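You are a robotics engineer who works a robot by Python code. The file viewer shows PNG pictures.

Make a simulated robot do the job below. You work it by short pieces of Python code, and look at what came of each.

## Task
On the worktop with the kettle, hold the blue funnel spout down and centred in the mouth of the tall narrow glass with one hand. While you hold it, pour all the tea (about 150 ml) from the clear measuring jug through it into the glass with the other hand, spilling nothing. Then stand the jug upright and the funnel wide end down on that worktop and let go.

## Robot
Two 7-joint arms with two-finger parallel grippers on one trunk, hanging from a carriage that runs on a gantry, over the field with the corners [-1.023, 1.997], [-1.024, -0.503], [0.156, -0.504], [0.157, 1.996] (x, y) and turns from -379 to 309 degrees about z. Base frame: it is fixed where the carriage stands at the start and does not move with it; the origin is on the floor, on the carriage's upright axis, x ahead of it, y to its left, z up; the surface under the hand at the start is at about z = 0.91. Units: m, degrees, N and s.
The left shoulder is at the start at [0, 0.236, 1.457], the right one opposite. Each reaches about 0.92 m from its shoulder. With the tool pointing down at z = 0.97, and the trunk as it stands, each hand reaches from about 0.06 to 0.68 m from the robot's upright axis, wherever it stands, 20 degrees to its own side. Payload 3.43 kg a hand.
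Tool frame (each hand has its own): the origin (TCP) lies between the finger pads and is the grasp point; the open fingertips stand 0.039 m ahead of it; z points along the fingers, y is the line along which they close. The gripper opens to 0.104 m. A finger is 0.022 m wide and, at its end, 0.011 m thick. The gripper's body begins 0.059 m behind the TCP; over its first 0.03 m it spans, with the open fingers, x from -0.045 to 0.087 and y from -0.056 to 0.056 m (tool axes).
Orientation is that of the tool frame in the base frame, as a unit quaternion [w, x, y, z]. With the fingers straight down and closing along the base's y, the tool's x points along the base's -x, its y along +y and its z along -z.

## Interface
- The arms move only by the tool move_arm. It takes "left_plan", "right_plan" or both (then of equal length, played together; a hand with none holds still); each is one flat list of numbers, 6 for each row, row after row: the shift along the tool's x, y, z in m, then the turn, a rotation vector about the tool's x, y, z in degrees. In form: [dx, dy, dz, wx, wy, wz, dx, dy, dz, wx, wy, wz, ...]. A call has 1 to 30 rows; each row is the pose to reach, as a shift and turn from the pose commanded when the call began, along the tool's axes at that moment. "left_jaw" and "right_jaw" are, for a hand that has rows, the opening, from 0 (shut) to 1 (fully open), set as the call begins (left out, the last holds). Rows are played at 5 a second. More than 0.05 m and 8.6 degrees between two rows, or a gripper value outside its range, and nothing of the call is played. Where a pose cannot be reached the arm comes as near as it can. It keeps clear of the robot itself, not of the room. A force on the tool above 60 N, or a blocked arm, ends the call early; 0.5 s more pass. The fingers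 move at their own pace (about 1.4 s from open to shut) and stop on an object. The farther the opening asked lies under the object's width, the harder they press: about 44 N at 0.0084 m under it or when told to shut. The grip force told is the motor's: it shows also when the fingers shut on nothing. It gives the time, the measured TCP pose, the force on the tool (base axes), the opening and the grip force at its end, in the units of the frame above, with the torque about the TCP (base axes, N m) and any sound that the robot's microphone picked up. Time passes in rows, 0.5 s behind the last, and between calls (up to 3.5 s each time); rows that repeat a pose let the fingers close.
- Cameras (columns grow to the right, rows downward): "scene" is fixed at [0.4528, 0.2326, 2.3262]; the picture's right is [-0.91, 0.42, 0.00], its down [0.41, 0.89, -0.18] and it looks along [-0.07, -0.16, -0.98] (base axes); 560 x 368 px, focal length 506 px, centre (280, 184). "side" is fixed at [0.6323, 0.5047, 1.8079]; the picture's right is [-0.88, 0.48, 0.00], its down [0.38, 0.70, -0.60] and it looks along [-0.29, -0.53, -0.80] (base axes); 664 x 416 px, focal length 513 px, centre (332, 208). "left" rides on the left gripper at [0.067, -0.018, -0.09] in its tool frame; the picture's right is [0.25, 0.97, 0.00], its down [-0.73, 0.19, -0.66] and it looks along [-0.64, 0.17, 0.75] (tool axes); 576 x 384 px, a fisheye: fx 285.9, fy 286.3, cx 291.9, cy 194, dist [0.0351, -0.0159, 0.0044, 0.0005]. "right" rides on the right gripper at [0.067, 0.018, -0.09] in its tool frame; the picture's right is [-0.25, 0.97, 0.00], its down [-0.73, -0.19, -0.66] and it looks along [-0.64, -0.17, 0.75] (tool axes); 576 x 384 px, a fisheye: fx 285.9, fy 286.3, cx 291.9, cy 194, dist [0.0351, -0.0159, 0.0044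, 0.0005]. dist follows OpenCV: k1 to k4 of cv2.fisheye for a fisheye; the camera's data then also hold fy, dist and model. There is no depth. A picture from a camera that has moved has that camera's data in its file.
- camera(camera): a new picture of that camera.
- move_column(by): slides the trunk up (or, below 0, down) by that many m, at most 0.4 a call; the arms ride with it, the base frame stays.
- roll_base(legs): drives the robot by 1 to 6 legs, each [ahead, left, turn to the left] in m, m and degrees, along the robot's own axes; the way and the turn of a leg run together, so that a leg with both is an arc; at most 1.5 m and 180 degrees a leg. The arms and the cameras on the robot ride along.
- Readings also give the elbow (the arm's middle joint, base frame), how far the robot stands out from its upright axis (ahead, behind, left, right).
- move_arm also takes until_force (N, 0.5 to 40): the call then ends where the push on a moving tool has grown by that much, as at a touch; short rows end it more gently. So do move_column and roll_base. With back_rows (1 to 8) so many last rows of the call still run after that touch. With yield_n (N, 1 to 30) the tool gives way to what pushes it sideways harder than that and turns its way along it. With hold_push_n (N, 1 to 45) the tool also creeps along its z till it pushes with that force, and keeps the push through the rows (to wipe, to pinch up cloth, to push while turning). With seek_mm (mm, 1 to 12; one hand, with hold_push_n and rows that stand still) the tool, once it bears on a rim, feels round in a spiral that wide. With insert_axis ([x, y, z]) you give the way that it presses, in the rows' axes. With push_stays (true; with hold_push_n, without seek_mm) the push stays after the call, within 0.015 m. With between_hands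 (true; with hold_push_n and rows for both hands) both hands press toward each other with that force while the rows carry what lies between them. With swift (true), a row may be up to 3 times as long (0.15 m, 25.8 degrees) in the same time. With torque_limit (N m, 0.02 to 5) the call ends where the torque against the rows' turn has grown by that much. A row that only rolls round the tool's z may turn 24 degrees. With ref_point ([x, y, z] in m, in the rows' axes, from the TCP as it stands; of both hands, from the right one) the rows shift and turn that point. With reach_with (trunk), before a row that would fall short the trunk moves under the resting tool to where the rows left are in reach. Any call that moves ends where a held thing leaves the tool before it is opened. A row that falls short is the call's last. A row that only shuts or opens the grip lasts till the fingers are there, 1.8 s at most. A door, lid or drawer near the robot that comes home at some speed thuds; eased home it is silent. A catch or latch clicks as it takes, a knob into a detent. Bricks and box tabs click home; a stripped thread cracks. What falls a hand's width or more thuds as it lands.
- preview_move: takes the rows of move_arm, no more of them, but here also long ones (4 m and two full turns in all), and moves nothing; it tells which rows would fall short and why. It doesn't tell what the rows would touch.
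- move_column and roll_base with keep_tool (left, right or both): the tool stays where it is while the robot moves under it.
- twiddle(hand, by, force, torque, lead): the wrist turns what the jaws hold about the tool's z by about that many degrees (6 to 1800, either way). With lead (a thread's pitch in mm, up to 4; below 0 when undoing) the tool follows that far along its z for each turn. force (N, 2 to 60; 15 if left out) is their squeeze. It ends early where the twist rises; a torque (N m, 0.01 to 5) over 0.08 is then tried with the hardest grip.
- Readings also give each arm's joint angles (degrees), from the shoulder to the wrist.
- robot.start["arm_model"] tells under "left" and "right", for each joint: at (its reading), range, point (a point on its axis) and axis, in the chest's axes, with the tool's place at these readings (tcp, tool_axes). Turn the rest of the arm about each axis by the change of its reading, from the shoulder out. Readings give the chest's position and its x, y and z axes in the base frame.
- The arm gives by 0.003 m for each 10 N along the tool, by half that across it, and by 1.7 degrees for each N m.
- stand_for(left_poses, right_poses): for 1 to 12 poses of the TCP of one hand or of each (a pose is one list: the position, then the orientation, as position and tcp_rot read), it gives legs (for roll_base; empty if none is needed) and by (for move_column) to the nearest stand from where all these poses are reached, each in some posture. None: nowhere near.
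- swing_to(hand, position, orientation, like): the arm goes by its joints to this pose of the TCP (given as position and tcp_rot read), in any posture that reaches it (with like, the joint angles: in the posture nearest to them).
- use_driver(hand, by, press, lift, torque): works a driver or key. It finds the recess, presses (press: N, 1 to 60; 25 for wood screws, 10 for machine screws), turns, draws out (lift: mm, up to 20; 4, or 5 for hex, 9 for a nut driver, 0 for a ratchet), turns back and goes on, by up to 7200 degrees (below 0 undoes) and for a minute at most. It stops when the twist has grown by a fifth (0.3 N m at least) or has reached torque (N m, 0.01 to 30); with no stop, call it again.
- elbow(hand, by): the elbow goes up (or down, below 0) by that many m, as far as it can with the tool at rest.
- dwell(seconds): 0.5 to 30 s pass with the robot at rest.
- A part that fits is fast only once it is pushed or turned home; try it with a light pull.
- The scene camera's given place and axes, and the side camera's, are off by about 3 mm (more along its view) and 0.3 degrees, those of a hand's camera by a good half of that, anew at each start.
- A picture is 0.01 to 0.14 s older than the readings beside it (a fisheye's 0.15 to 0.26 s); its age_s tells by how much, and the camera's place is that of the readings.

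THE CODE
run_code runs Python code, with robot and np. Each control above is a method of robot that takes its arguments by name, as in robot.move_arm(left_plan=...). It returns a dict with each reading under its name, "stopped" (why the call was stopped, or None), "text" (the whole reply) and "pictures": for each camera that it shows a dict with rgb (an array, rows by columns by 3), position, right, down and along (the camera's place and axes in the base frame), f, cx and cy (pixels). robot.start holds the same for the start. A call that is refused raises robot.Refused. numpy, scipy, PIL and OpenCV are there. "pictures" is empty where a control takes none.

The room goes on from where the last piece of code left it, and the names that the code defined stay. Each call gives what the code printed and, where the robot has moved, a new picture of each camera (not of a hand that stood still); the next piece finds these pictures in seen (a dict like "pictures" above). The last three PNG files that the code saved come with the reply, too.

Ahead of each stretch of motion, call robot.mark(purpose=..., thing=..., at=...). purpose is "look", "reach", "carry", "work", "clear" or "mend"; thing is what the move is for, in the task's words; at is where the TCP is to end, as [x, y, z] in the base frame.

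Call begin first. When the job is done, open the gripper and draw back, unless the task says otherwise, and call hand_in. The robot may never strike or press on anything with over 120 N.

Request:
begin()

```text
The code runs in /workdir/runs/start0.
time_s: 0.0
left_position: [0.4141, 0.2953, 0.9995]
left_tcp_rot: [0.0, -0.001, 1.0, -0.001]
left_contact_force: [0.5, 0.1, -0.4]
left_wrist_torque: [0.0, 0.01, 0.02]
left_finger_gap: 0.1039
left_finger_force: 0.0
left_joint angles: [8.3, -2.3, 8.3, 101.2, 128.3, 136.9, 120.0]
left_elbow: [0.0467, 0.2427, 1.1377]
right_position: [0.6465, -0.1279, 1.3169]
right_tcp_rot: [-0.001, 0.0, 1.0, 0.0]
right_contact_force: [0.4, -0.1, -0.3]
right_wrist_torque: [0.0, 0.0, 0.01]
right_finger_gap: 0.1041
right_finger_force: 0.0
right_joint angles: [-9.5, 59.6, 22.8, 35.2, 107.3, 162.3, 116.8]
right_elbow: [0.2986, -0.1856, 1.3904]
trunk travel left (down, up): [-0.55, 0.09]
robot x, y, heading: [0.0026, -0.0006, -0.0]
stands out: [0.708, 0.094, 0.362, 0.318]
chest position: [0.0001, 0.001, 1.4561]
chest axes: [[1.0, 0.0, 0.0], [0.0, 1.0, 0.0], [0.0, 0.0, 1.0]]
at 0 s; pictures: scene, right, left, side
```

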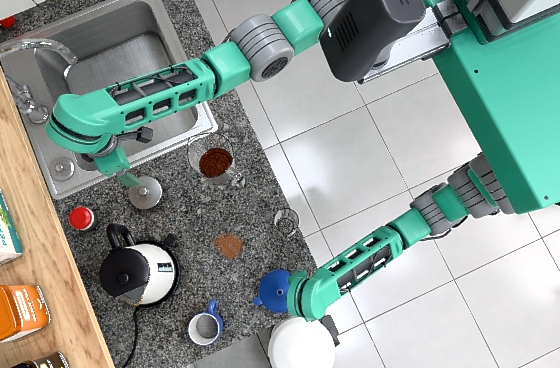

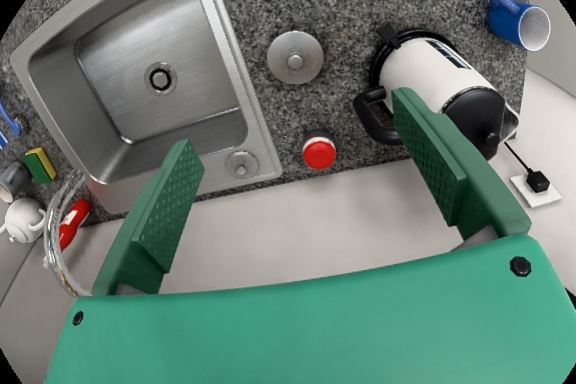

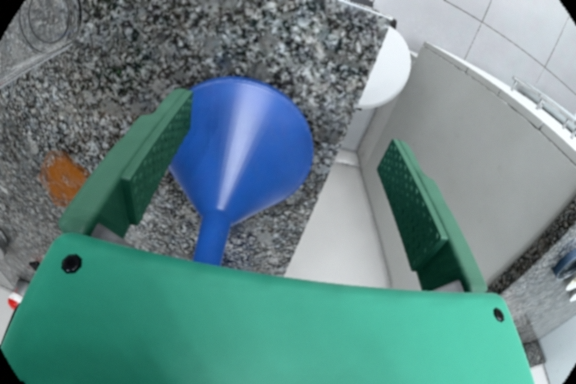

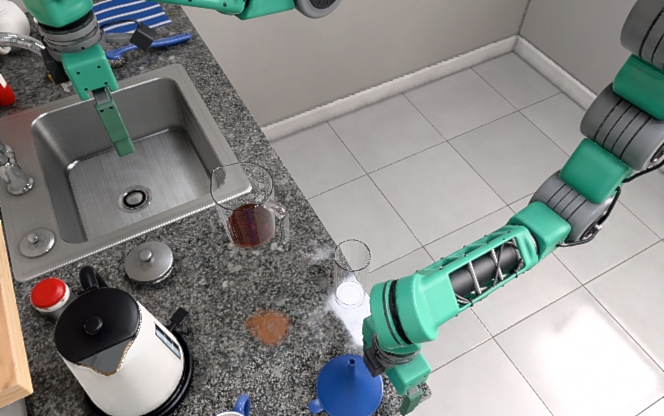

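```python
import numpy as np, cv2
from PIL import Image
S=robot.start
print(S.keys())
for k,v in S.items():
    if k not in('pictures','text'): print(k,v)
P=S['pictures']
for k,p in P.items():
    print(k,{a:b for a,b in p.items() if a!='rgb'})
def crop(p,box,s,name):
    im=Image.fromarray(p['rgb'][box[1]:box[3],box[0]:box[2]])
    im=im.resize((im.width*s,im.height*s),Image.BICUBIC); im.save(name)
crop(P['scene'],(160,110,360,368),4,'a.png')
crop(P['side'],(190,140,450,416),4,'b.png')
crop(P['left'],(0,0,576,384),2,'c.png')
```

```text
dict_keys(['stopped', 'text', 'time_s', 'left_position', 'left_tcp_rot', 'left_contact_force', 'left_wrist_torque', 'left_finger_gap', 'left_finger_force', 'left_joint angles', 'left_elbow', 'right_position', 'right_tcp_rot', 'right_contact_force', 'right_wrist_torque', 'right_finger_gap', 'right_finger_force', 'right_joint angles', 'right_elbow', 'trunk travel left (down, up)', 'robot x, y, heading', 'stands out', 'chest position', 'chest axes', 'pictures', 'arm_model'])
stopped None
time_s 0.0
left_position [0.4141, 0.2953, 0.9995]
left_tcp_rot [0.0, -0.001, 1.0, -0.001]
left_contact_force [0.5, 0.1, -0.4]
left_wrist_torque [0.0, 0.01, 0.02]
left_finger_gap 0.1039
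left_finger_force 0.0
left_joint angles [8.3, -2.3, 8.3, 101.2, 128.3, 136.9, 120.0]
left_elbow [0.0467, 0.2427, 1.1377]
right_position [0.6465, -0.1279, 1.3169]
right_tcp_rot [-0.001, 0.0, 1.0, 0.0]
right_contact_force [0.4, -0.1, -0.3]
right_wrist_torque [0.0, 0.0, 0.01]
right_finger_gap 0.1041
right_finger_force 0.0
right_joint angles [-9.5, 59.6, 22.8, 35.2, 107.3, 162.3, 116.8]
right_elbow [0.2986, -0.1856, 1.3904]
trunk travel left (down, up) [-0.55, 0.09]
robot x, y, heading [0.0026, -0.0006, -0.0]
stands out [0.708, 0.094, 0.362, 0.318]
chest position [0.0001, 0.001, 1.4561]
chest axes [[1.0, 0.0, 0.0], [0.0, 1.0, 0.0], [0.0, 0.0, 1.0]]
arm_model {'left': {'at': [8.28, -2.3, 8.35, 101.25, 128.28, 136.91, 120.0], 'range': [[-107.0, 107.0], [-66.0, 124.0], [-26.0, 95.0], [2.0, 147.0], [-164.0, 164.0], [-164.0, 164.0], [-172.0, 172.0]], 'point': [[0.0, 0.2359, 0.1028], [0.0, 0.2359, 0.0], [-0.0064, 0.235, -0.1616], [0.0474, 0.2428, -0.3184], [0.1723, 0.261, -0.3184], [0.4142, 0.2962, -0.2422], [0.4142, 0.2962, -0.3122]], 'axis': [[0.0, 0.0, 1.0], [0.144, -0.9896, 0.0], [0.144, -0.9896, 0.0], [0.144, -0.9896, 0.0], [-0.9448, -0.1375, -0.2974], [-0.7499, 0.433, 0.5003], [0.0001, -0.0001, 1.0]], 'slides': [False, False, False, False, False, False, False], 'tcp': [0.4142, 0.2962, -0.4567], 'tool_axes': [[-1.0, 0.0001, 0.0001], [0.0001, 1.0, 0.0001], [-0.0001, 0.0001, -1.0]]}, 'right': {'at': [-9.51, 59.62, 22.84, 35.19, 107.31, 162.28, 116.82], 'range': [[-107.0, 107.0], [-66.0, 124.0], [-26.0, 95.0], [2.0, 147.0], [-164.0, 164.0], [-164.0, 164.0], [-172.0, 172.0]], 'point': [[0.0, -0.2359, 0.1028], [0.0, -0.2359, 0.0], [0.1376, -0.2129, -0.0817], [0.3005, -0.1855, -0.0658], [0.423, -0.165, -0.043], [0.6467, -0.1275, 0.0758], [0.6467, -0.1275, 0.0058]], 'axis': [[0.0, 0.0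, -1.0], [0.1653, -0.9862, 0.0], [0.1653, -0.9862, 0.0], [0.1653, -0.9862, 0.0], [0.8735, 0.1464, 0.4642], [0.7728, 0.3908, -0.5001], [0.0001, 0.0001, -1.0]], 'slides': [False, False, False, False, False, False, False], 'tcp': [0.6467, -0.1275, -0.1387], 'tool_axes': [[-1.0, -0.0001, -0.0001], [0.0, 1.0, 0.0001], [0.0001, 0.0001, -1.0]]}}
scene {'position': array([0.4528, 0.2326, 2.3262]), 'right': array([-0.909 ,  0.4168,  0.    ]), 'down': array([ 0.4103,  0.8947, -0.1766]), 'along': array([-0.0736, -0.1605, -0.9843]), 'f': 505.5, 'cx': 280.0, 'cy': 184.0, 'age_s': 0.061}
right {'position': array([ 0.5786, -0.1104,  1.4062]), 'right': array([2.505e-01, 9.681e-01, 2.000e-04]), 'down': array([ 0.7292, -0.1888,  0.6577]), 'along': array([ 0.6369, -0.1645, -0.7533]), 'f': 285.9, 'cx': 291.9, 'cy': 194.0, 'fy': 286.3, 'dist': array([ 0.0351, -0.0159,  0.0044,  0.0005]), 'model': 'fisheye', 'age_s': 0.21}
left {'position': array([0.3456, 0.278 , 1.09  ]), 'right': array([-0.2535,  0.9673,  0.0014]), 'down': array([0.7295, 0.1903, 0.657 ]), 'along': array([ 0.6353,  0.1675, -0.7539]), 'f': 285.9, 'cx': 291.9, 'cy': 194.0, 'fy': 286.3, 'dist': array([ 0.0351, -0.0159,  0.0044,  0.0005]), 'model': 'fisheye', 'age_s': 0.209}
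side {'position': array([0.6323, 0.5047, 1.8079]), 'right': array([-0.8769,  0.4807,  0.    ]), 'down': array([ 0.3842,  0.7008, -0.6011]), 'along': array([-0.289 , -0.5271, -0.7992]), 'f': 512.6, 'cx': 332.0, 'cy': 208.0, 'age_s': 0.093}
at 0 s; pictures: a.png, b.png, c.png
```

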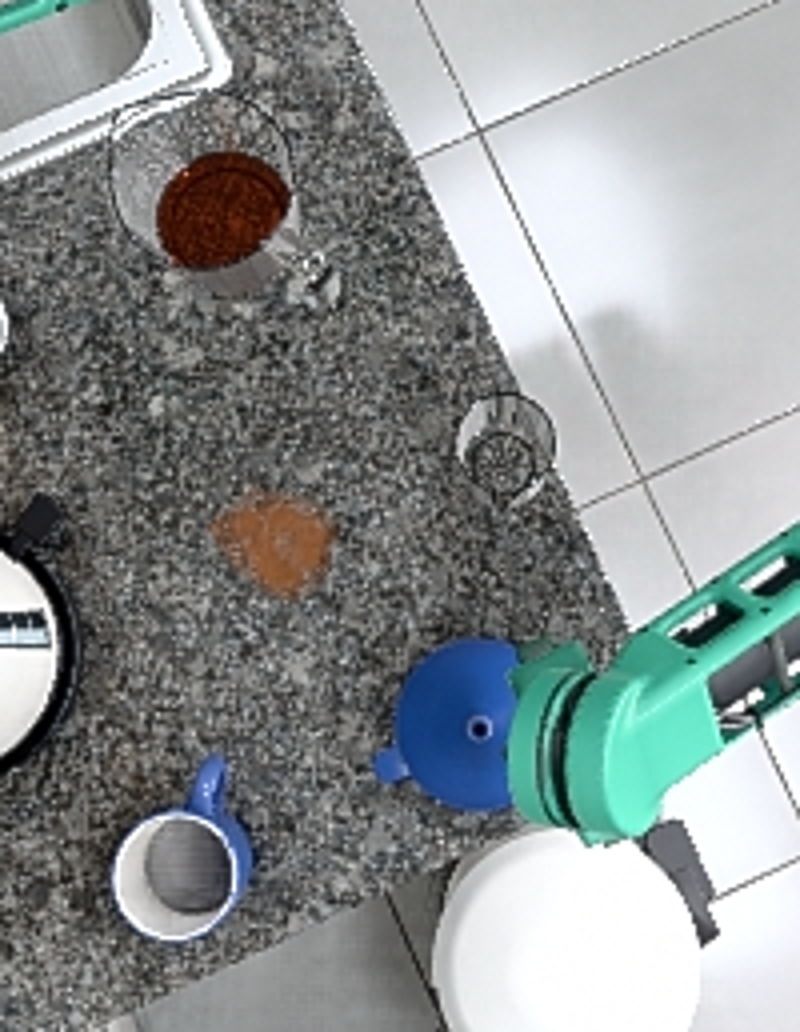

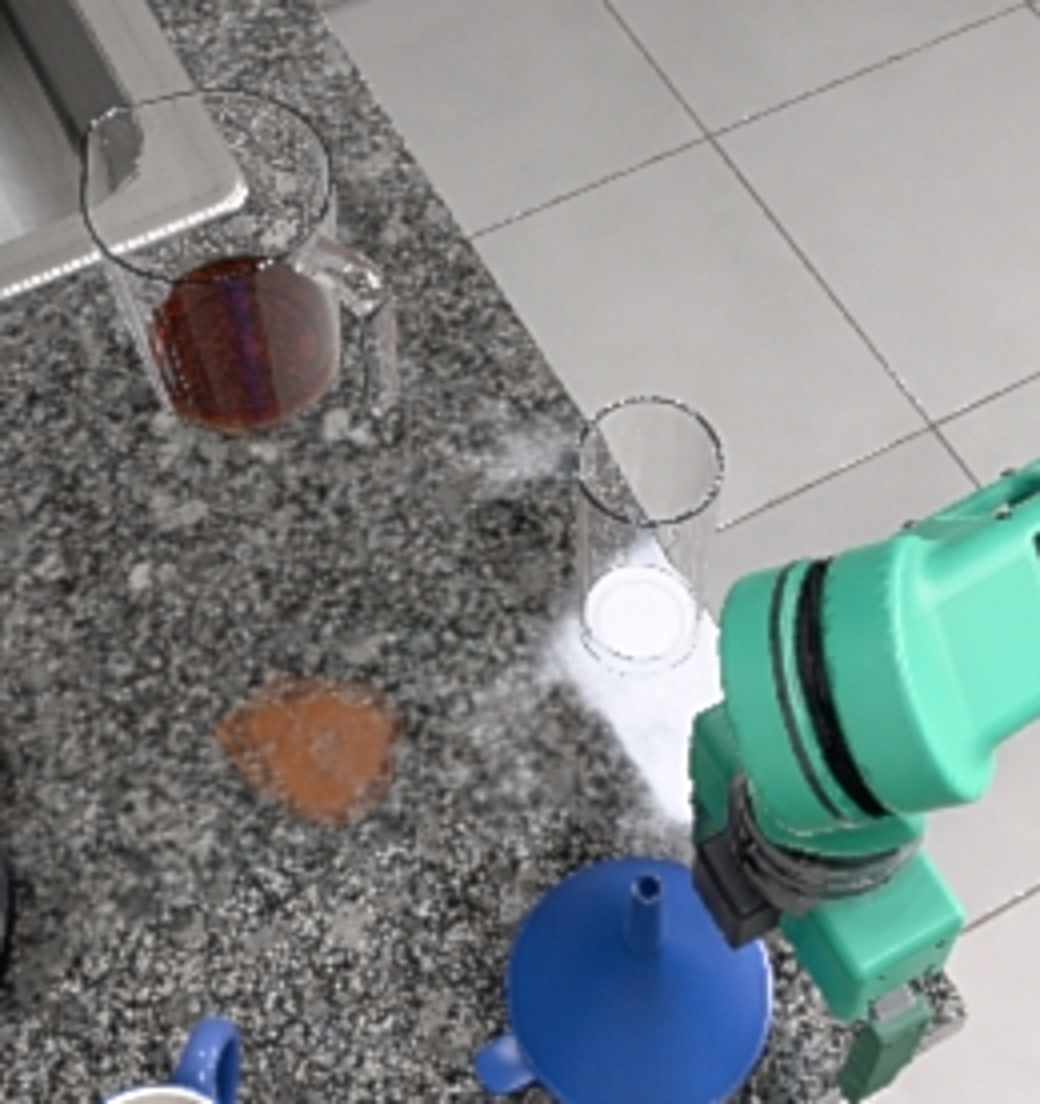

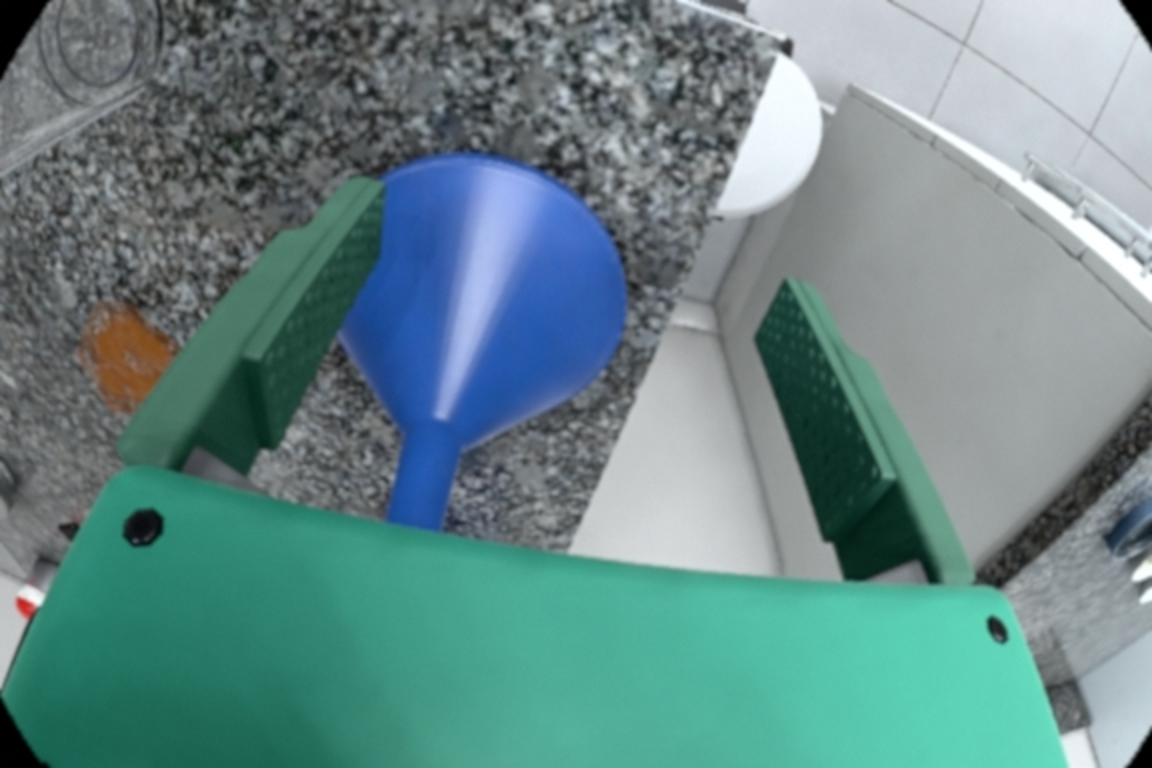

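```python
from scipy.spatial.transform import Rotation as Rot
from scipy.optimize import least_squares
def ray(p,u,v):
    if p.get('model')=='fisheye':
        K=np.array([[p['f'],0,p['cx']],[0,p['fy'],p['cy']],[0,0,1.]])
        xd=(u-p['cx'])/p['f']; yd=(v-p['cy'])/p['fy']; td=np.hypot(xd,yd)
        k=p['dist']; t=td
        for _ in range(20):
            t-= (t*(1+k[0]*t**2+k[1]*t**4+k[2]*t**6+k[3]*t**8)-td)/(1+3*k[0]*t**2+5*k[1]*t**4+7*k[2]*t**6+9*k[3]*t**8)
        s=np.sin(t)/max(td,1e-9)
        d=p['right']*xd*s+p['down']*yd*s+p['along']*np.cos(t)
    else:
        d=p['right']*(u-p['cx'])/p['f']+p['down']*(v-p['cy'])/p['f']+p['along']
    return np.array(p['position']),d/np.linalg.norm(d)
def proj(p,X):
    X=np.atleast_2d(X)-p['position']
    x=X@p['right'];y=X@p['down'];z=X@p['along']
    if p.get('model')=='fisheye':
        r=np.hypot(x,y);t=np.arctan2(r,z);k=p['dist']
        td=t*(1+k[0]*t**2+k[1]*t**4+k[2]*t**6+k[3]*t**8)
        return np.c_[p['cx']+p['f']*td*x/r,p['cy']+p['fy']*td*y/r]
    return np.c_[p['cx']+p['f']*x/z,p['cy']+p['f']*y/z]
def onz(p,u,v,z):
    o,d=ray(p,u,v); return o+d*(z-o[2])/d[2]
def tri(*obs):
    A=np.zeros((3,3));b=np.zeros(3);R=[]
    for p,u,v in obs:
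        o,d=ray(p,u,v);M=np.eye(3)-np.outer(d,d);A+=M;b+=M@o;R.append((o,M))
    X=np.linalg.solve(A,b)
    return X,[float(np.linalg.norm(M@(X-o))) for o,M in R]
np.set_printoptions(precision=4,suppress=True)
sc=lambda x,y:(P['scene'],160+(x+.5)/4-.5,110+(y+.5)/4-.5)
sd=lambda x,y:(P['side'],190+(x+.5)/4-.5,140+(y+.5)/4-.5)
lf=lambda x,y:(P['left'],(x+.5)/2-.5,(y+.5)/2-.5)
print('funnel tip',tri(sc(480,729),sd(647,886)))
print('glass rim',tri(sc(506,443),sd(651,460)))
print('glass base',tri(sc(503,466),sd(640,617)))
print('jug rim',tri(sc(201,178),sd(207,186)))
print('jug spout',tri(sc(130,105),sd(100,116)))
print('stain',tri(sc(277,540),sd(313,745),lf(125,355)))
print('tab',tri(sc(390,767),sd(500,1065)))
print('handle top',tri(sc(313,265),sd(368,287)))
crop(P['scene'],(175,120,265,200),10,'a.png')
crop(P['side'],(200,150,310,265),9,'b.png')
crop(P['side'],(300,225,400,416),6,'c.png')
```

```text
funnel tip (array([0.4708, 0.2706, 1.044 ]), [0.00043128299745211115, 0.00043128299745219203])
glass rim (array([0.3822, 0.1181, 1.0661]), [0.0011240170452611689, 0.0011240170452610956])
glass base (array([0.3833, 0.1188, 0.9258]), [0.0008742123792333136, 0.0008742123792332037])
jug rim (array([ 0.4879, -0.1204,  1.0559]), [0.0019441027072515593, 0.0019441027072514972])
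jug spout (array([ 0.5135, -0.1859,  1.0547]), [0.0011567539152471773, 0.0011567539152471703])
stain (array([0.544 , 0.0929, 0.9038]), [0.006418040075141993, 0.0008856697357619435, 0.007248241777900951])
tab (array([0.538 , 0.2716, 0.9278]), [0.000499938453496456, 0.0004999384534963373])
handle top (array([ 0.4441, -0.0402,  1.0421]), [0.003216982710256022, 0.003216982710255968])
at 0 s; pictures: a.png, b.png, c.png
```

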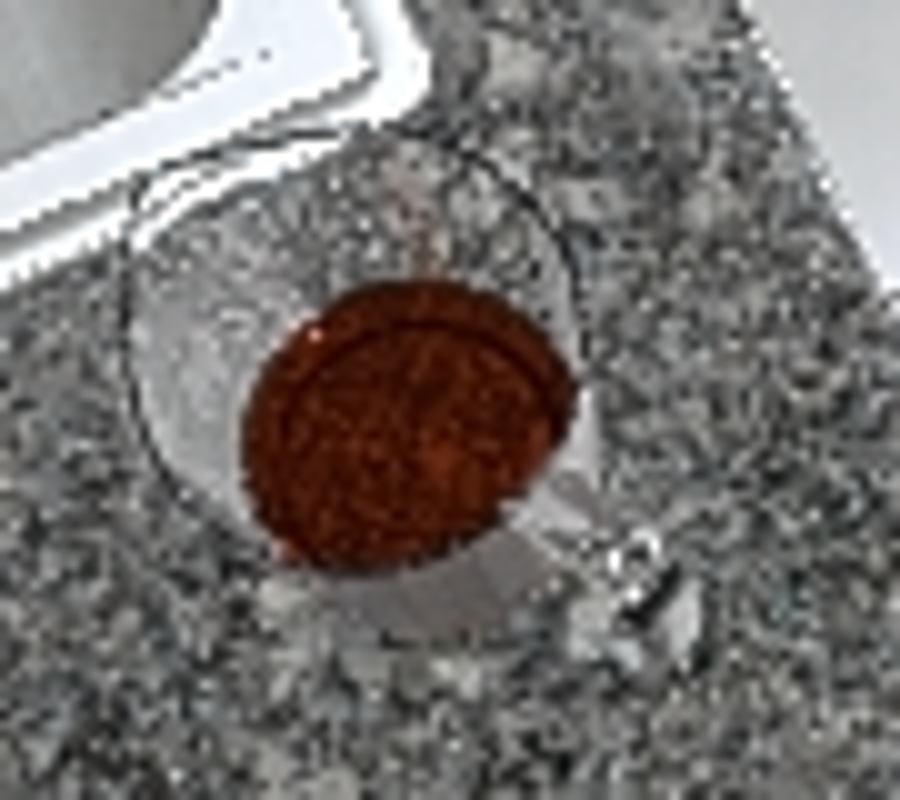

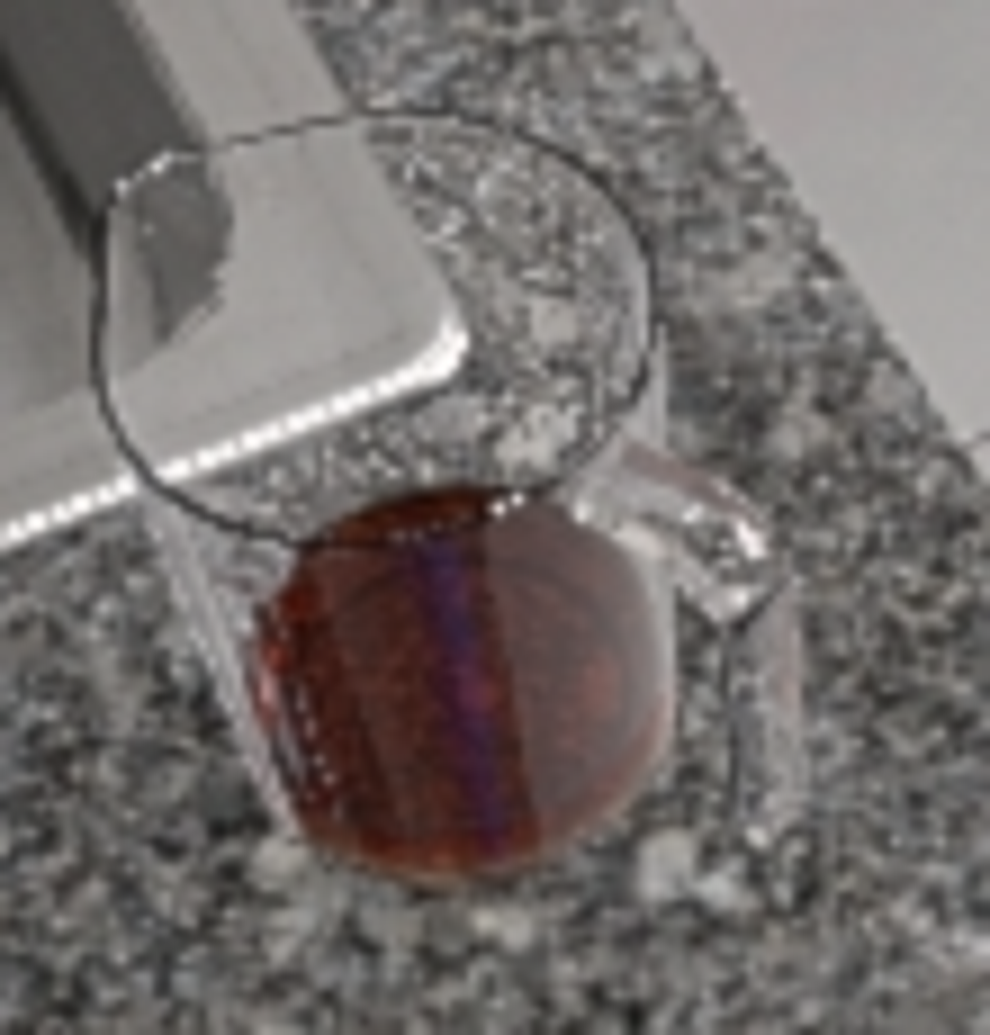

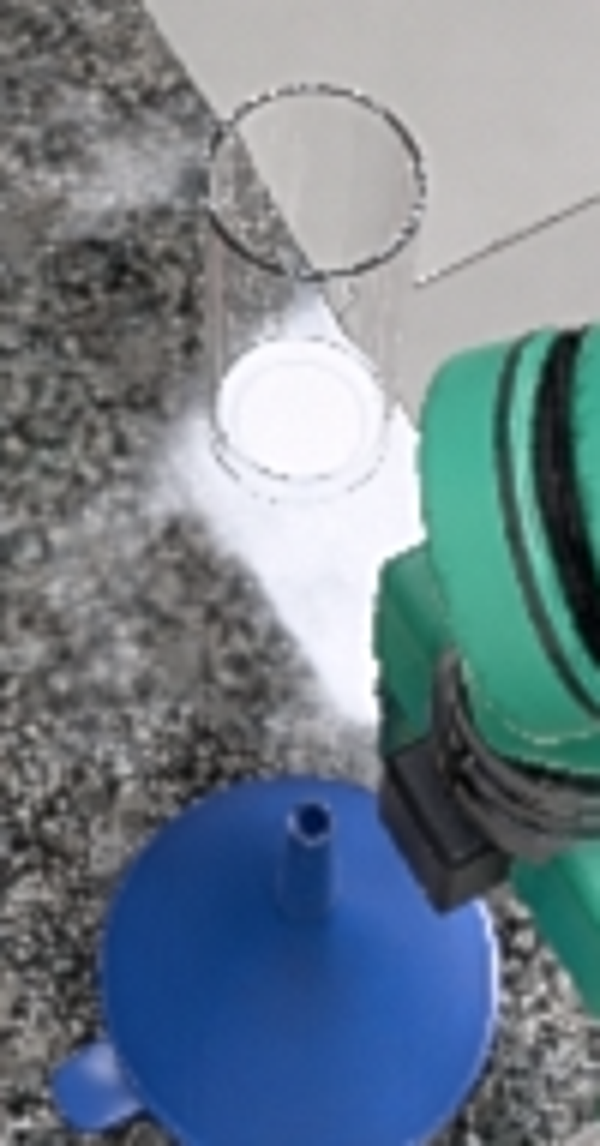

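```python
def circ(c,r,n=200,R=None):
    t=np.linspace(0,2*np.pi,n); q=np.c_[r*np.cos(t),r*np.sin(t),0*t]
    if R is not None: q=q@R.T
    return q+c
def fitc(obs,x0,fixz=None):
    def f(x):
        c=np.array([x[0],x[1],x[2] if fixz is None else fixz]);C=circ(c,x[3],1500)
        res=[]
        for p,u,v in obs:
            o,d=ray(p,u,v); X=o+d*(c[2]-o[2])/d[2]
            res.append((np.linalg.norm(X-c)-x[3])*1000)
        return res
    r=least_squares(f,x0,x_scale=0.01); return r.x,np.round(r.fun,1)
mk=lambda p,x0,y0,s:(lambda x,y:(p,x0+(x+.5)/s-.5,y0+(y+.5)/s-.5))
sj=mk(P['scene'],175,120,10); dj=mk(P['side'],200,150,9); dg=mk(P['side'],300,225,6)
jo=[sj(*q) for q in [(128,330),(150,430),(200,490),(400,133),(480,160),(550,230),(578,310)]]+[dj(*q) for q in [(100,360),(140,465),(220,522),(320,547),(420,537),(520,503),(600,440),(645,360),(650,260),(600,180),(500,125),(410,110)]]
print('jug',fitc(jo,[.488,-.12,1.055,.055]))
go=[dg(*q) for q in [(208,185),(232,118),(315,88),(395,122),(423,185),(395,245),(315,277),(240,250)]]+[sc(*q) for q in [(457,443),(506,394),(555,443),(472,408),(541,408),(540,478)]]
print('glass',fitc(go,[.382,.118,1.066,.03]))
fo=[lf(*q) for q in [(400,170),(470,152),(540,172),(595,220),(626,290),(615,345)]]+[sc(*q) for q in [(396,724),(420,663),(480,638),(420,785),(480,810)]]+[dg(*q) for q in [(103,985),(130,865),(200,800),(300,776),(497,975),(470,1080),(140,1110)]]
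print('funnel',fitc(fo,[.47,.27,.91,.055]))
print('funnel',fitc(fo,[.47,.27,.91,.055],.912))
# neck in left cam
for q in [(402,428),(462,445),(388,520),(443,530),(432,420),(345,345),(560,405)]:
    o,d=ray(*lf(*q)); 
    c=np.array([.4708,.2706]); t=((c-o[:2])@d[:2])/(d[:2]@d[:2]); X=o+t*d
    print(q,X,np.linalg.norm(X[:2]-c))
print('spout', onz(*sj(142,178),1.056),onz(*dj(140,172),1.056))
print('tip dia',np.linalg.norm(onz(*dg(288,820),1.044)-onz(*dg(335,820),1.044)))
print('edge',onz(*sc(337,0),.91),onz(*sc(630,628),.91),onz(*sc(380,893),.91),onz(*sc(130,1015),.91), onz(*sd(965,1010),.91))
```

```text
jug (array([ 0.487 , -0.1172,  1.0616,  0.0584]), array([ 3.1,  0.3, -3. , -0.2, -0.4, -1.8, -3. , -1.8, -0.5,  0.2,  0.9,
        0.3,  1. ,  0.9,  0.4,  0.9,  1. ,  0.7,  0.9]))
glass (array([0.3822, 0.1176, 1.0653, 0.0307]), array([-1.3, -0.2,  0.4,  0.4,  0.7,  0.3,  0.7, -0.1,  0.8, -0.1, -1. ,
        0.4, -0.4, -0.7]))
funnel (array([0.4691, 0.2682, 0.909 , 0.0583]), array([ 1.3,  2.6,  1. , -1.3, -1.4, -2.1,  0.5, -1.8, -4.1,  3.1,  3. ,
       -2.4,  0.4,  1.4,  2. , -0.1, -1.7, -0.3]))
funnel (array([0.4688, 0.2683, 0.91  , 0.0583]), array([ 1.8,  3.3,  1.7, -0.8, -1.6, -3.1,  0.8, -1.6, -4. ,  3.1,  2.8,
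       -2.1,  0.1,  0.6,  0.9, -0.7, -1.7,  0.5]))
(402, 428) [0.4682 0.2561 0.9774] 0.014709094354107995
(462, 445) [0.4709 0.2741 0.9771] 0.003496757242963058
(388, 520) [0.4691 0.2593 1.0087] 0.011394175130294192
(443, 530) [0.4709 0.2735 1.0073] 0.0029045732198748606
(432, 420) [0.47   0.2638 0.9703] 0.006880707791248561
(345, 345) [0.456  0.2337 0.9606] 0.03971078739646004
(560, 405) [0.4647 0.3015 0.9588] 0.031534263111643666
spout [ 0.5219 -0.1851  1.056 ] [ 0.514  -0.1847  1.056 ]
tip dia 0.011925266286747668
edge [ 0.3508 -0.2431  0.91  ] [0.3503 0.2555 0.91  ] [0.5797 0.3448 0.91  ] [0.7639 0.3469 0.91  ] [0.3491 0.3431 0.91  ]
at 0 s; pictures: none, as the robot has not moved
```

```python
def onplane(p,u,v,c,n):
    o,d=ray(p,u,v); return o+d*((c-o)@n)/(d@n)
JC=np.array([0.4875,-0.118,0.91])
for ang in (114,117,120):
    h=np.array([np.cos(np.radians(ang)),np.sin(np.radians(ang)),0]); n=np.cross([0,0,1],h)
    print(ang)
    for nm,q in [('root',dj(600,480)),('corner',dj(735,560)),('bar top',dj(765,630)),('bar mid',dj(768,740)),('bar bot',dj(770,835)),('spout',dj(140,172))]:
        X=onplane(*q,JC,n); print('  ',nm,round((X-JC)@h,4),round(X[2],4))
for nm,q,z in [('root',sj(545,500),1.04),('corner',sj(635,570),1.04),('c2',sj(660,610),1.0),('spout',sj(142,178),1.058)]:
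    X=onz(*q,z)-JC; print(nm,np.hypot(*X[:2]),np.degrees(np.arctan2(X[1],X[0])))
def enh(p,box,s,name,polys=(),clahe=False):
    a=p['rgb'][box[1]:box[3],box[0]:box[2]].copy()
    a=cv2.resize(a,None,fx=s,fy=s,interpolation=cv2.INTER_LANCZOS4)
    for Q,col in polys:
        uv=(proj(p,Q)-[box[0],box[1]]+.5)*s-.5
        if len(uv)==1: cv2.drawMarker(a,tuple(int(v) for v in uv[0]),col,cv2.MARKER_CROSS,14,1)
        else: cv2.polylines(a,[np.round(uv*16).astype(np.int32)],False,col,1,cv2.LINE_AA,4)
    Image.fromarray(a).save(name)
enh(P['side'],(245,185,305,260),14,'a.png')
enh(P['scene'],(215,155,260,200),20,'b.png')
enh(P['side'],(200,150,310,265),9,'c.png',[(circ(JC+[0,0,.148],.057),(255,0,0)),(circ(JC+[0,0,.0],.046),(0,255,0)),(circ(JC+[0,0,.03],.045),(0,255,255))])
```

```text
114
   root 0.0639 1.0566
   corner 0.1006 1.059
   bar top 0.1067 1.0399
   bar mid 0.1034 0.997
   bar bot 0.1001 0.9571
   spout -0.0673 1.0617
117
   root 0.0603 1.0504
   corner 0.0955 1.0493
   bar top 0.1013 1.0293
   bar mid 0.0981 0.9862
   bar bot 0.095 0.9461
   spout -0.0625 1.0681
120
   root 0.0573 1.0449
   corner 0.091 1.0405
   bar top 0.0967 1.0198
   bar mid 0.0936 0.9764
   bar bot 0.0906 0.9362
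   spout -0.0585 1.0735
root 0.057463736873512125 117.39186652768964
corner 0.08751135957988758 117.35966821484249
c2 0.0921313870025409 117.16727007472653
spout 0.07472621444369291 -62.726395831495715
at 0 s; pictures: a.png, b.png, c.png
```

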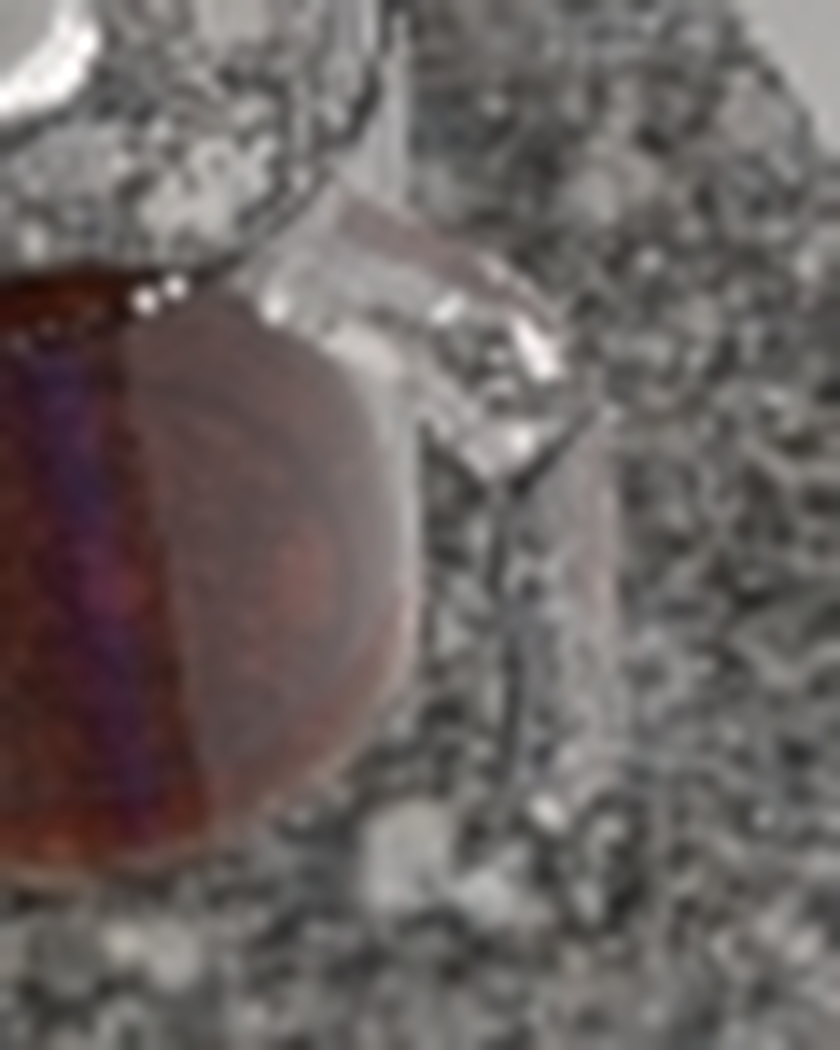

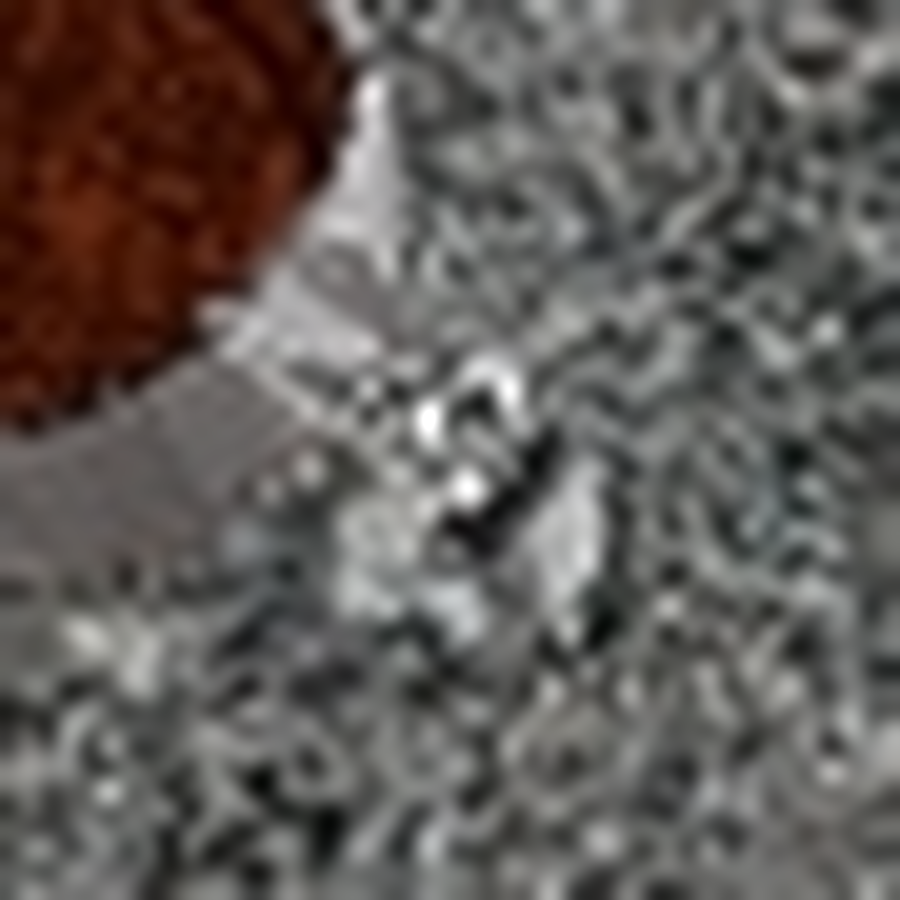

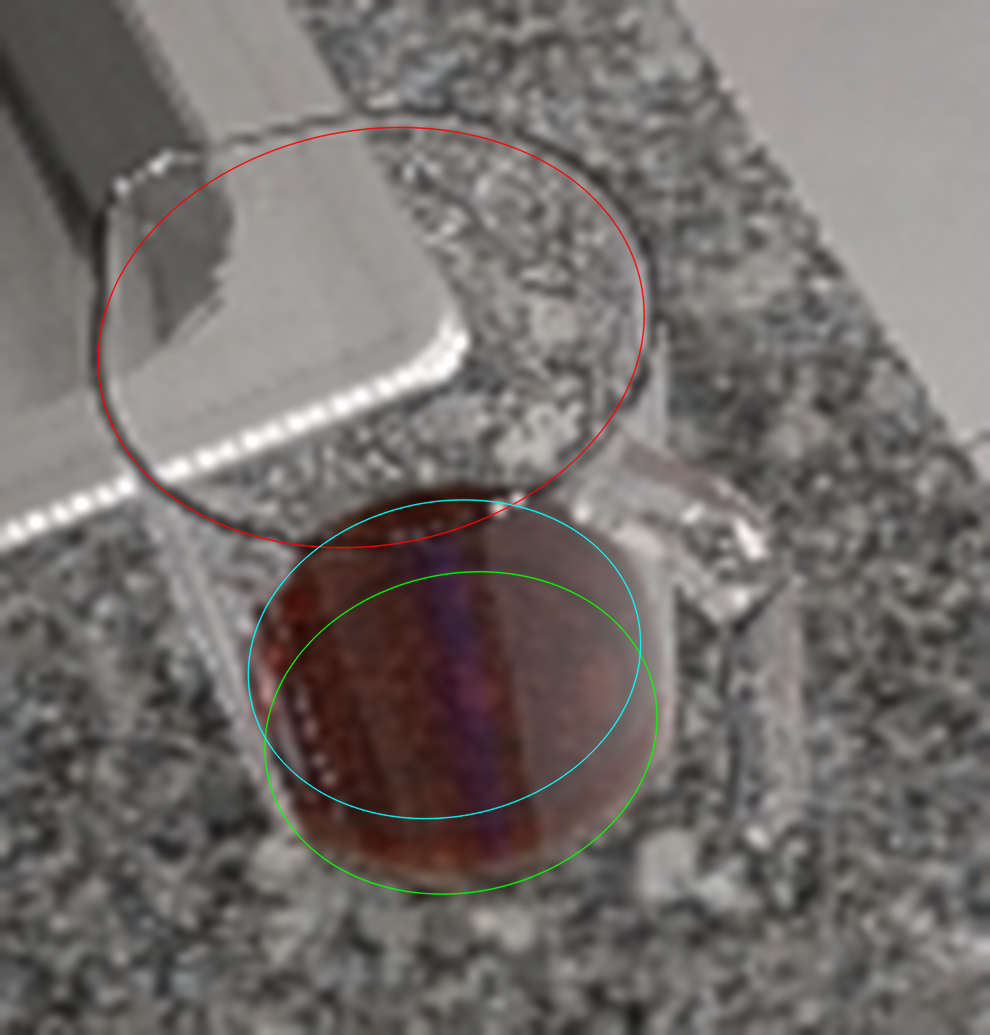

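```python
AM=S['arm_model']
def fk(side,q,chest=np.array([0.0001,0.001,1.4561]),pts=False):
    m=AM[side]; R=np.eye(3); t=np.zeros(3); out=[]
    for i in range(7):
        a=np.array(m['axis'][i]);a=a/np.linalg.norm(a);p=np.array(m['point'][i])
        out.append(R@p+t+chest)
        Ri=Rot.from_rotvec(a*np.radians(q[i]-m['at'][i])).as_matrix()
        t=t+R@(p-Ri@p); R=R@Ri
    pos=R@np.array(m['tcp'])+t+chest; Rt=R@np.array(m['tool_axes']).T
    return (pos,Rt,np.array(out)) if pts else (pos,Rt)
def ik(side,pos,Rt,q0,chest=np.array([0.0001,0.001,1.4561]),lim=True):
    rg=np.array(AM[side]['range'],float)
    if not lim: rg[4:]=[-720,720]
    q0=np.clip(np.array(q0,float),rg[:,0]+.01,rg[:,1]-.01)
    def f(q):
        p,R=fk(side,q,chest)
        return np.r_[(p-pos)*1000,np.degrees(Rot.from_matrix(R.T@Rt).as_rotvec())*3,(q-q0)*0.01]
    r=least_squares(f,q0,bounds=(rg[:,0],rg[:,1]),max_nfev=60)
    return r.x,np.linalg.norm(r.fun[:6])
def Rz(a): return Rot.from_euler('z',a,degrees=True).as_matrix()
def Ry(a): return Rot.from_euler('y',a,degrees=True).as_matrix()
def Rx(a): return Rot.from_euler('x',a,degrees=True).as_matrix()
def ori(az,pitch=0,roll=0):
    # tool z at azimuth az, pitched down; roll 0 = tool x (camera) up
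    B=np.array([[0,0,1],[0,-1,0],[1,0,0.]])
    return Rz(az)@Ry(pitch)@B@Rz(roll)
def q2R(q): return Rot.from_quat([q[1],q[2],q[3],q[0]]).as_matrix()
def R2q(R):
    q=Rot.from_matrix(R).as_quat(); return [q[3],q[0],q[1],q[2]]
print(np.round(ori(0,90,180),2), np.round(q2R(S['left_tcp_rot']),2))
def track(side,poses,q0,lim=False,chest=np.array([0.0001,0.001,1.4561]),every=1):
    q=np.array(q0,float)
    for i,(p,R) in enumerate(poses):
        q,e=ik(side,np.array(p),R,q,chest,lim)
        if i%every==0 or i==len(poses)-1: print(i,np.round(p,3),np.round(q).astype(int),round(e,1))
    return q
def lerp(a,b,n): return [np.array(a,float)+(np.array(b,float)-np.array(a,float))*(i+1)/n for i in range(n)]
toP=lambda L:[(v[:3],ori(*v[3:])) for v in L]
for roll in (0,360):
  for al in (0,-30,-60):
    print('left',roll,al)
    e=np.array([np.cos(np.radians(al)),np.sin(np.radians(al)),0])
    q=track('left',toP(lerp([.414,.295,1.0,0,90,180],[*(np.array([.47,.268,.992])-.015*e),al,0,roll],8)),S['left_joint angles'],every=4)
    q=track('left',toP(lerp([.455,.268,1.13,al,0,roll],[.378,.133,1.085,-75,0,180],8)),q,every=8)
```

```text
[[-1. -0.  0.]
 [-0.  1.  0.]
 [-0. -0. -1.]] [[-1. -0.  0.]
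 [-0.  1. -0.]
 [ 0. -0. -1.]]
left 0 0
0 [0.419 0.292 0.999] [  8  -7   5 109 142 119 154] 0.0
4 [0.44  0.278 0.995] [  9 -24  -5 120 182  41 266] 0.0
7 [0.455 0.268 0.992] [  7 -18 -14 104 332  23 196] 0.0
0 [0.445 0.251 1.124] [ 12 -37  10 117 265  25 240] 0.0
7 [0.378 0.133 1.085] [ 18 -13   0 102 233 113  51] 0.0
left 0 -30
0 [0.419 0.293 0.999] [  9  -7   6 109 142 119 150] 0.0
4 [0.441 0.283 0.995] [ 21 -20  -4 116 207  60 222] 0.0
7 [0.457 0.276 0.992] [ 28  -9 -10  94 260  70 232] 0.0
0 [0.445 0.251 1.124] [ 27 -18  -4 115 247  74 231] 0.0
7 [0.378 0.133 1.085] [ 18  -9  -8 106 233 113  51] 0.0
left 0 -60
0 [0.42  0.293 0.999] [  9  -7   6 109 143 119 146] 0.0
4 [0.444 0.286 0.995] [ 28 -12  -2 107 208  85 195] 0.0
7 [0.462 0.281 0.992] [ 33  11  -9  72 232 113 216] 0.0
0 [0.445 0.251 1.124] [ 31  -2  -2  98 233 113 215] 0.0
7 [0.378 0.133 1.085] [ 18 -10  -7 105 233 113  51] 0.0
left 360 0
0 [0.419 0.292 0.999] [  8  -8   7 109 142 118 110] 0.0
4 [0.44  0.278 0.995] [  9 -25  -3 118 183  41  41] 0.0
7 [0.455 0.268 0.992] [   7  -18  -14  104  332   23 -164] 0.0
0 [0.445 0.251 1.124] [ 12 -49  32 104 273  25 -84] 0.0
7 [0.378 0.133 1.085] [ 18 -38  50  69 232 113  44] 0.0
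left 360 -30
0 [0.419 0.293 0.999] [  9  -8   7 108 142 119 105] 0.0
4 [0.441 0.283 0.995] [ 21 -21  -3 115 207  60  -3] 0.0
7 [0.457 0.276 0.992] [  28   -9  -11   94  260   70 -128] 0.0
0 [0.445 0.251 1.124] [ 27 -18  -3 115 247  74 -84] 0.0
7 [0.378 0.133 1.085] [ 18 -13   0 102 233 113  51] 0.0
left 360 -60
0 [0.42  0.293 0.999] [  9  -8   7 108 143 119 101] 0.0
4 [0.444 0.286 0.995] [ 28 -12  -1 107 208  85 -30] 0.0
7 [0.462 0.281 0.992] [  33   11  -10   72  232  113 -144] 0.0
0 [0.445 0.251 1.124] [  31   -2   -1   98  233  113 -100] 0.0
7 [0.378 0.133 1.085] [ 18 -14   2 100 233 113  51] 0.0
at 0 s; pictures: none, as the robot has not moved
```

```python
def wrap(a): return (np.array(a)+180)%360-180
def sols(side,p,R,q0=(10,-10,0,100),chest=np.array([0.0001,0.001,1.4561])):
    out=[]
    for s6 in (1,-1):
        best=None
        for q5 in (-120,0,120):
            for q7 in (-90,90):
                q,e=ik(side,np.array(p),R,[*q0,q5,s6*70,q7],chest,lim=False)
                q[4:]=wrap(q[4:])
                if e<1 and np.sign(q[5])==s6: best=q;break
            if best is not None: break
        out.append(None if best is None else np.round(best).astype(int).tolist())
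    return out
ev=lambda a:np.array([np.cos(np.radians(a)),np.sin(np.radians(a)),0])
for al in (30,15,0,-15,-30,-45,-60,-75):
    print('pick',al,sols('left',np.array([.47,.268,.992])-.015*ev(al),ori(al,0,0)))
for al in (0,-15,-30,-45,-60,-75,-90):
    print('hold',al,sols('left',np.array([.382,.118,1.085])-.015*ev(al),ori(al,0,180)))
h=ev(117.3)
print('B pick',sols('right',JC+.098*h+[0,0,.09]-.01*ev(27.3),ori(27.3,0,0)))
def jugpose(lip,daz,tilt):
    # jug frame: x = spout direction, z = up ; origin at base centre
    R=Rz(daz)@Ry(tilt); return lip-R@np.array([.073,0,.152]),R
J0=(JC,Rz(-62.7))
def grip(p,R): return J0[1].T@(p-J0[0]),J0[1].T@R
def toolof(J,g): return J[0]+J[1]@g[0],J[1]@g[1]
gB=grip(JC+.098*h+[0,0,.09]-.01*ev(27.3),ori(27.3,0,0))
for daz in (0,20,40):
  for tilt in (0,70,110):
    print('B',daz,tilt,sols('right',*toolof(jugpose(np.array([.382,.118,1.19])-.015*ev(daz),daz,tilt),gB)))
for phi in (50,70,90):
 for roll in (0,180):
  gA=grip(JC+.098*h+[0,0,.105],ori(-62.7,phi,roll))
  print('A pick',phi,roll,sols('right',*toolof(J0,gA)))
  for daz in (45,90):
    for tilt in (0,70,110):
      print('   A',daz,tilt,sols('right',*toolof(jugpose(np.array([.382,.118,1.19])-.015*ev(daz),daz,tilt),gA),q0=(-10,40,20,50)))
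```

```text
pick 30 [[-17, -18, -1, 92, 60, 58, 97], [-17, -15, -6, 95, -89, -58, -52]]
pick 15 [[-7, -26, 5, 93, 43, 32, 124], [-7, -20, -7, 99, -120, -32, -40]]
pick 0 [[7, -21, -8, 101, -28, 23, -164], [7, -27, 4, 94, 164, -23, 26]]
pick -15 [[20, -18, -7, 98, -79, 45, -130], [20, -32, 21, 81, 127, -46, 70]]
pick -30 [[28, -11, -6, 91, -100, 70, -128], [28, -12, -4, 90, 119, -70, 91]]
pick -45 [[32, -1, -6, 82, -114, 93, -134], [32, -2, -5, 82, 121, -93, 102]]
pick -60 [[33, 10, -7, 70, -128, 113, -144], [33, 10, -6, 70, 126, -113, 110]]
pick -75 [[32, 24, -9, 54, -146, 134, -161], [32, 24, -9, 54, 133, -134, 118]]
hold 0 [[-38, -45, 12, 113, 66, 45, -86], [-38, -49, 19, 109, -91, -46, 119]]
hold -15 [[-20, -49, 12, 115, 21, 15, -28], [-20, -49, 11, 116, -151, -15, 160]]
hold -30 [[-1, -47, 12, 114, -80, 35, 59], [-1, -44, 7, 117, 117, -35, -102]]
hold -45 [[11, -37, 7, 113, -103, 66, 64], [11, -34, 2, 116, 112, -66, -80]]
hold -60 [[17, -27, 6, 107, -116, 91, 59], [17, -24, 1, 110, 118, -91, -66]]
hold -75 [[18, -16, 6, 98, -127, 113, 51], [18, -13, 1, 101, 127, -113, -54]]
hold -90 [[16, -5, 5, 89, -141, 135, 38], [16, -3, 0, 91, 140, -135, -41]]
B pick [[-23, -19, -7, 100, -21, 19, -169], [-23, -23, 3, 94, 169, -20, 20]]
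B 0 0 [[-33, -32, -1, 123, -108, 67, -108], [-33, -49, 29, 107, 110, -67, 105]]
B 0 70 [[-27, -26, 20, 131, -129, 80, -5], [-27, -37, 37, 121, 98, -79, -143]]
B 0 110 [[-19, -6, 27, 109, -129, 90, 35], [-19, 0, 17, 115, 104, -90, -90]]
B 20 0 [[-15, -22, 0, 115, -128, 116, -125], [-15, -23, 3, 114, 129, -116, 132]]
B 20 70 [[-16, -12, 18, 119, -125, 114, -22], [-16, -17, 26, 115, 130, -114, -128]]
B 20 110 [[-17, 9, 22, 96, -125, 113, 20], [-17, 14, 13, 101, 129, -113, -85]]
B 40 0 [None, None]
B 40 70 [[-13, 6, 12, 105, -134, 147, -43], [-13, 4, 15, 104, 166, -148, -104]]
B 40 110 [[-18, 25, 14, 82, -132, 139, 0], [-18, 28, 8, 85, 155, -139, -73]]
A pick 50 0 [[-41, 3, 28, 66, 93, 130, 49], [-41, 9, 13, 76, 9, -133, -36]]
   A 45 0 [[-39, -46, 17, 143, 158, 89, -32], [-39, -47, 19, 143, 30, -89, -160]]
   A 45 70 [None, None]
   A 45 110 [None, None]
   A 90 0 [[-4, -24, 46, 95, 170, 137, -121], [-4, -15, 31, 104, 98, -141, 168]]
   A 90 70 [None, None]
   A 90 110 [None, None]
A pick 50 180 [[-41, 3, 28, 66, 93, 130, -131], [-41, 11, 10, 78, 9, -133, 144]]
   A 45 0 [[-39, -52, 25, 139, 159, 87, 149], [-39, -43, 13, 146, 31, -90, 21]]
   A 45 70 [None, None]
   A 45 110 [None, None]
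   A 90 0 [[-4, -19, 37, 100, 169, 140, 58], [-4, -15, 31, 104, 98, -141, -12]]
   A 90 70 [None, None]
   A 90 110 [None, None]
A pick 70 0 [[-33, 7, 15, 82, 110, 134, 41], [-33, 0, 29, 73, 27, -130, -41]]
   A 45 0 [[-40, -43, 41, 124, 136, 128, -50], [-41, -48, 48, 120, 45, -125, -140]]
   A 45 70 [None, None]
   A 45 110 [None, None]
   A 90 0 [[-14, -34, 72, 78, 146, 141, -123], [-14, -31, 67, 82, 77, -144, 169]]
   A 90 70 [None, None]
   A 90 110 [None, None]
A pick 70 180 [[-33, -2, 34, 69, 113, 129, -135], [-33, 0, 29, 73, 27, -130, 139]]
   A 45 0 [[-40, -59, 61, 114, 141, 119, 136], [-41, -48, 48, 120, 45, -125, 40]]
   A 45 70 [None, None]
   A 45 110 [None, None]
   A 90 0 [[-14, -21, 50, 93, 137, 153, 50], [-14, -48, 95, 61, 66, -128, -25]]
   A 90 70 [None, None]
   A 90 110 [None, None]
A pick 90 0 [[-25, 9, 11, 87, 129, 136, 36], [-25, -5, 41, 66, 46, -128, -47]]
   A 45 0 [[-41, -58, 87, 84, 120, 148, -64], [-41, -63, 93, 81, 56, -143, -127]]
   A 45 70 [None, None]
   A 45 110 [None, None]
   A 90 0 [[-24, -39, 92, 57, 124, 142, -122], [-24, -37, 88, 60, 58, -145, 172]]
   A 90 70 [None, None]
   A 90 110 [None, None]
A pick 90 180 [[-25, -1, 33, 72, 133, 131, -140], [-25, -5, 41, 66, 46, -128, 133]]
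   A 45 0 [[-41, -65, 95, 80, 125, 141, 122], [-41, -65, 95, 80, 55, -141, 51]]
   A 45 70 [None, None]
   A 45 110 [None, None]
   A 90 0 [[-24, -29, 73, 72, 112, 157, 45], [-24, -40, 95, 55, 54, -140, -12]]
   A 90 70 [None, None]
   A 90 110 [None, None]
at 0 s; pictures: none, as the robot has not moved
```

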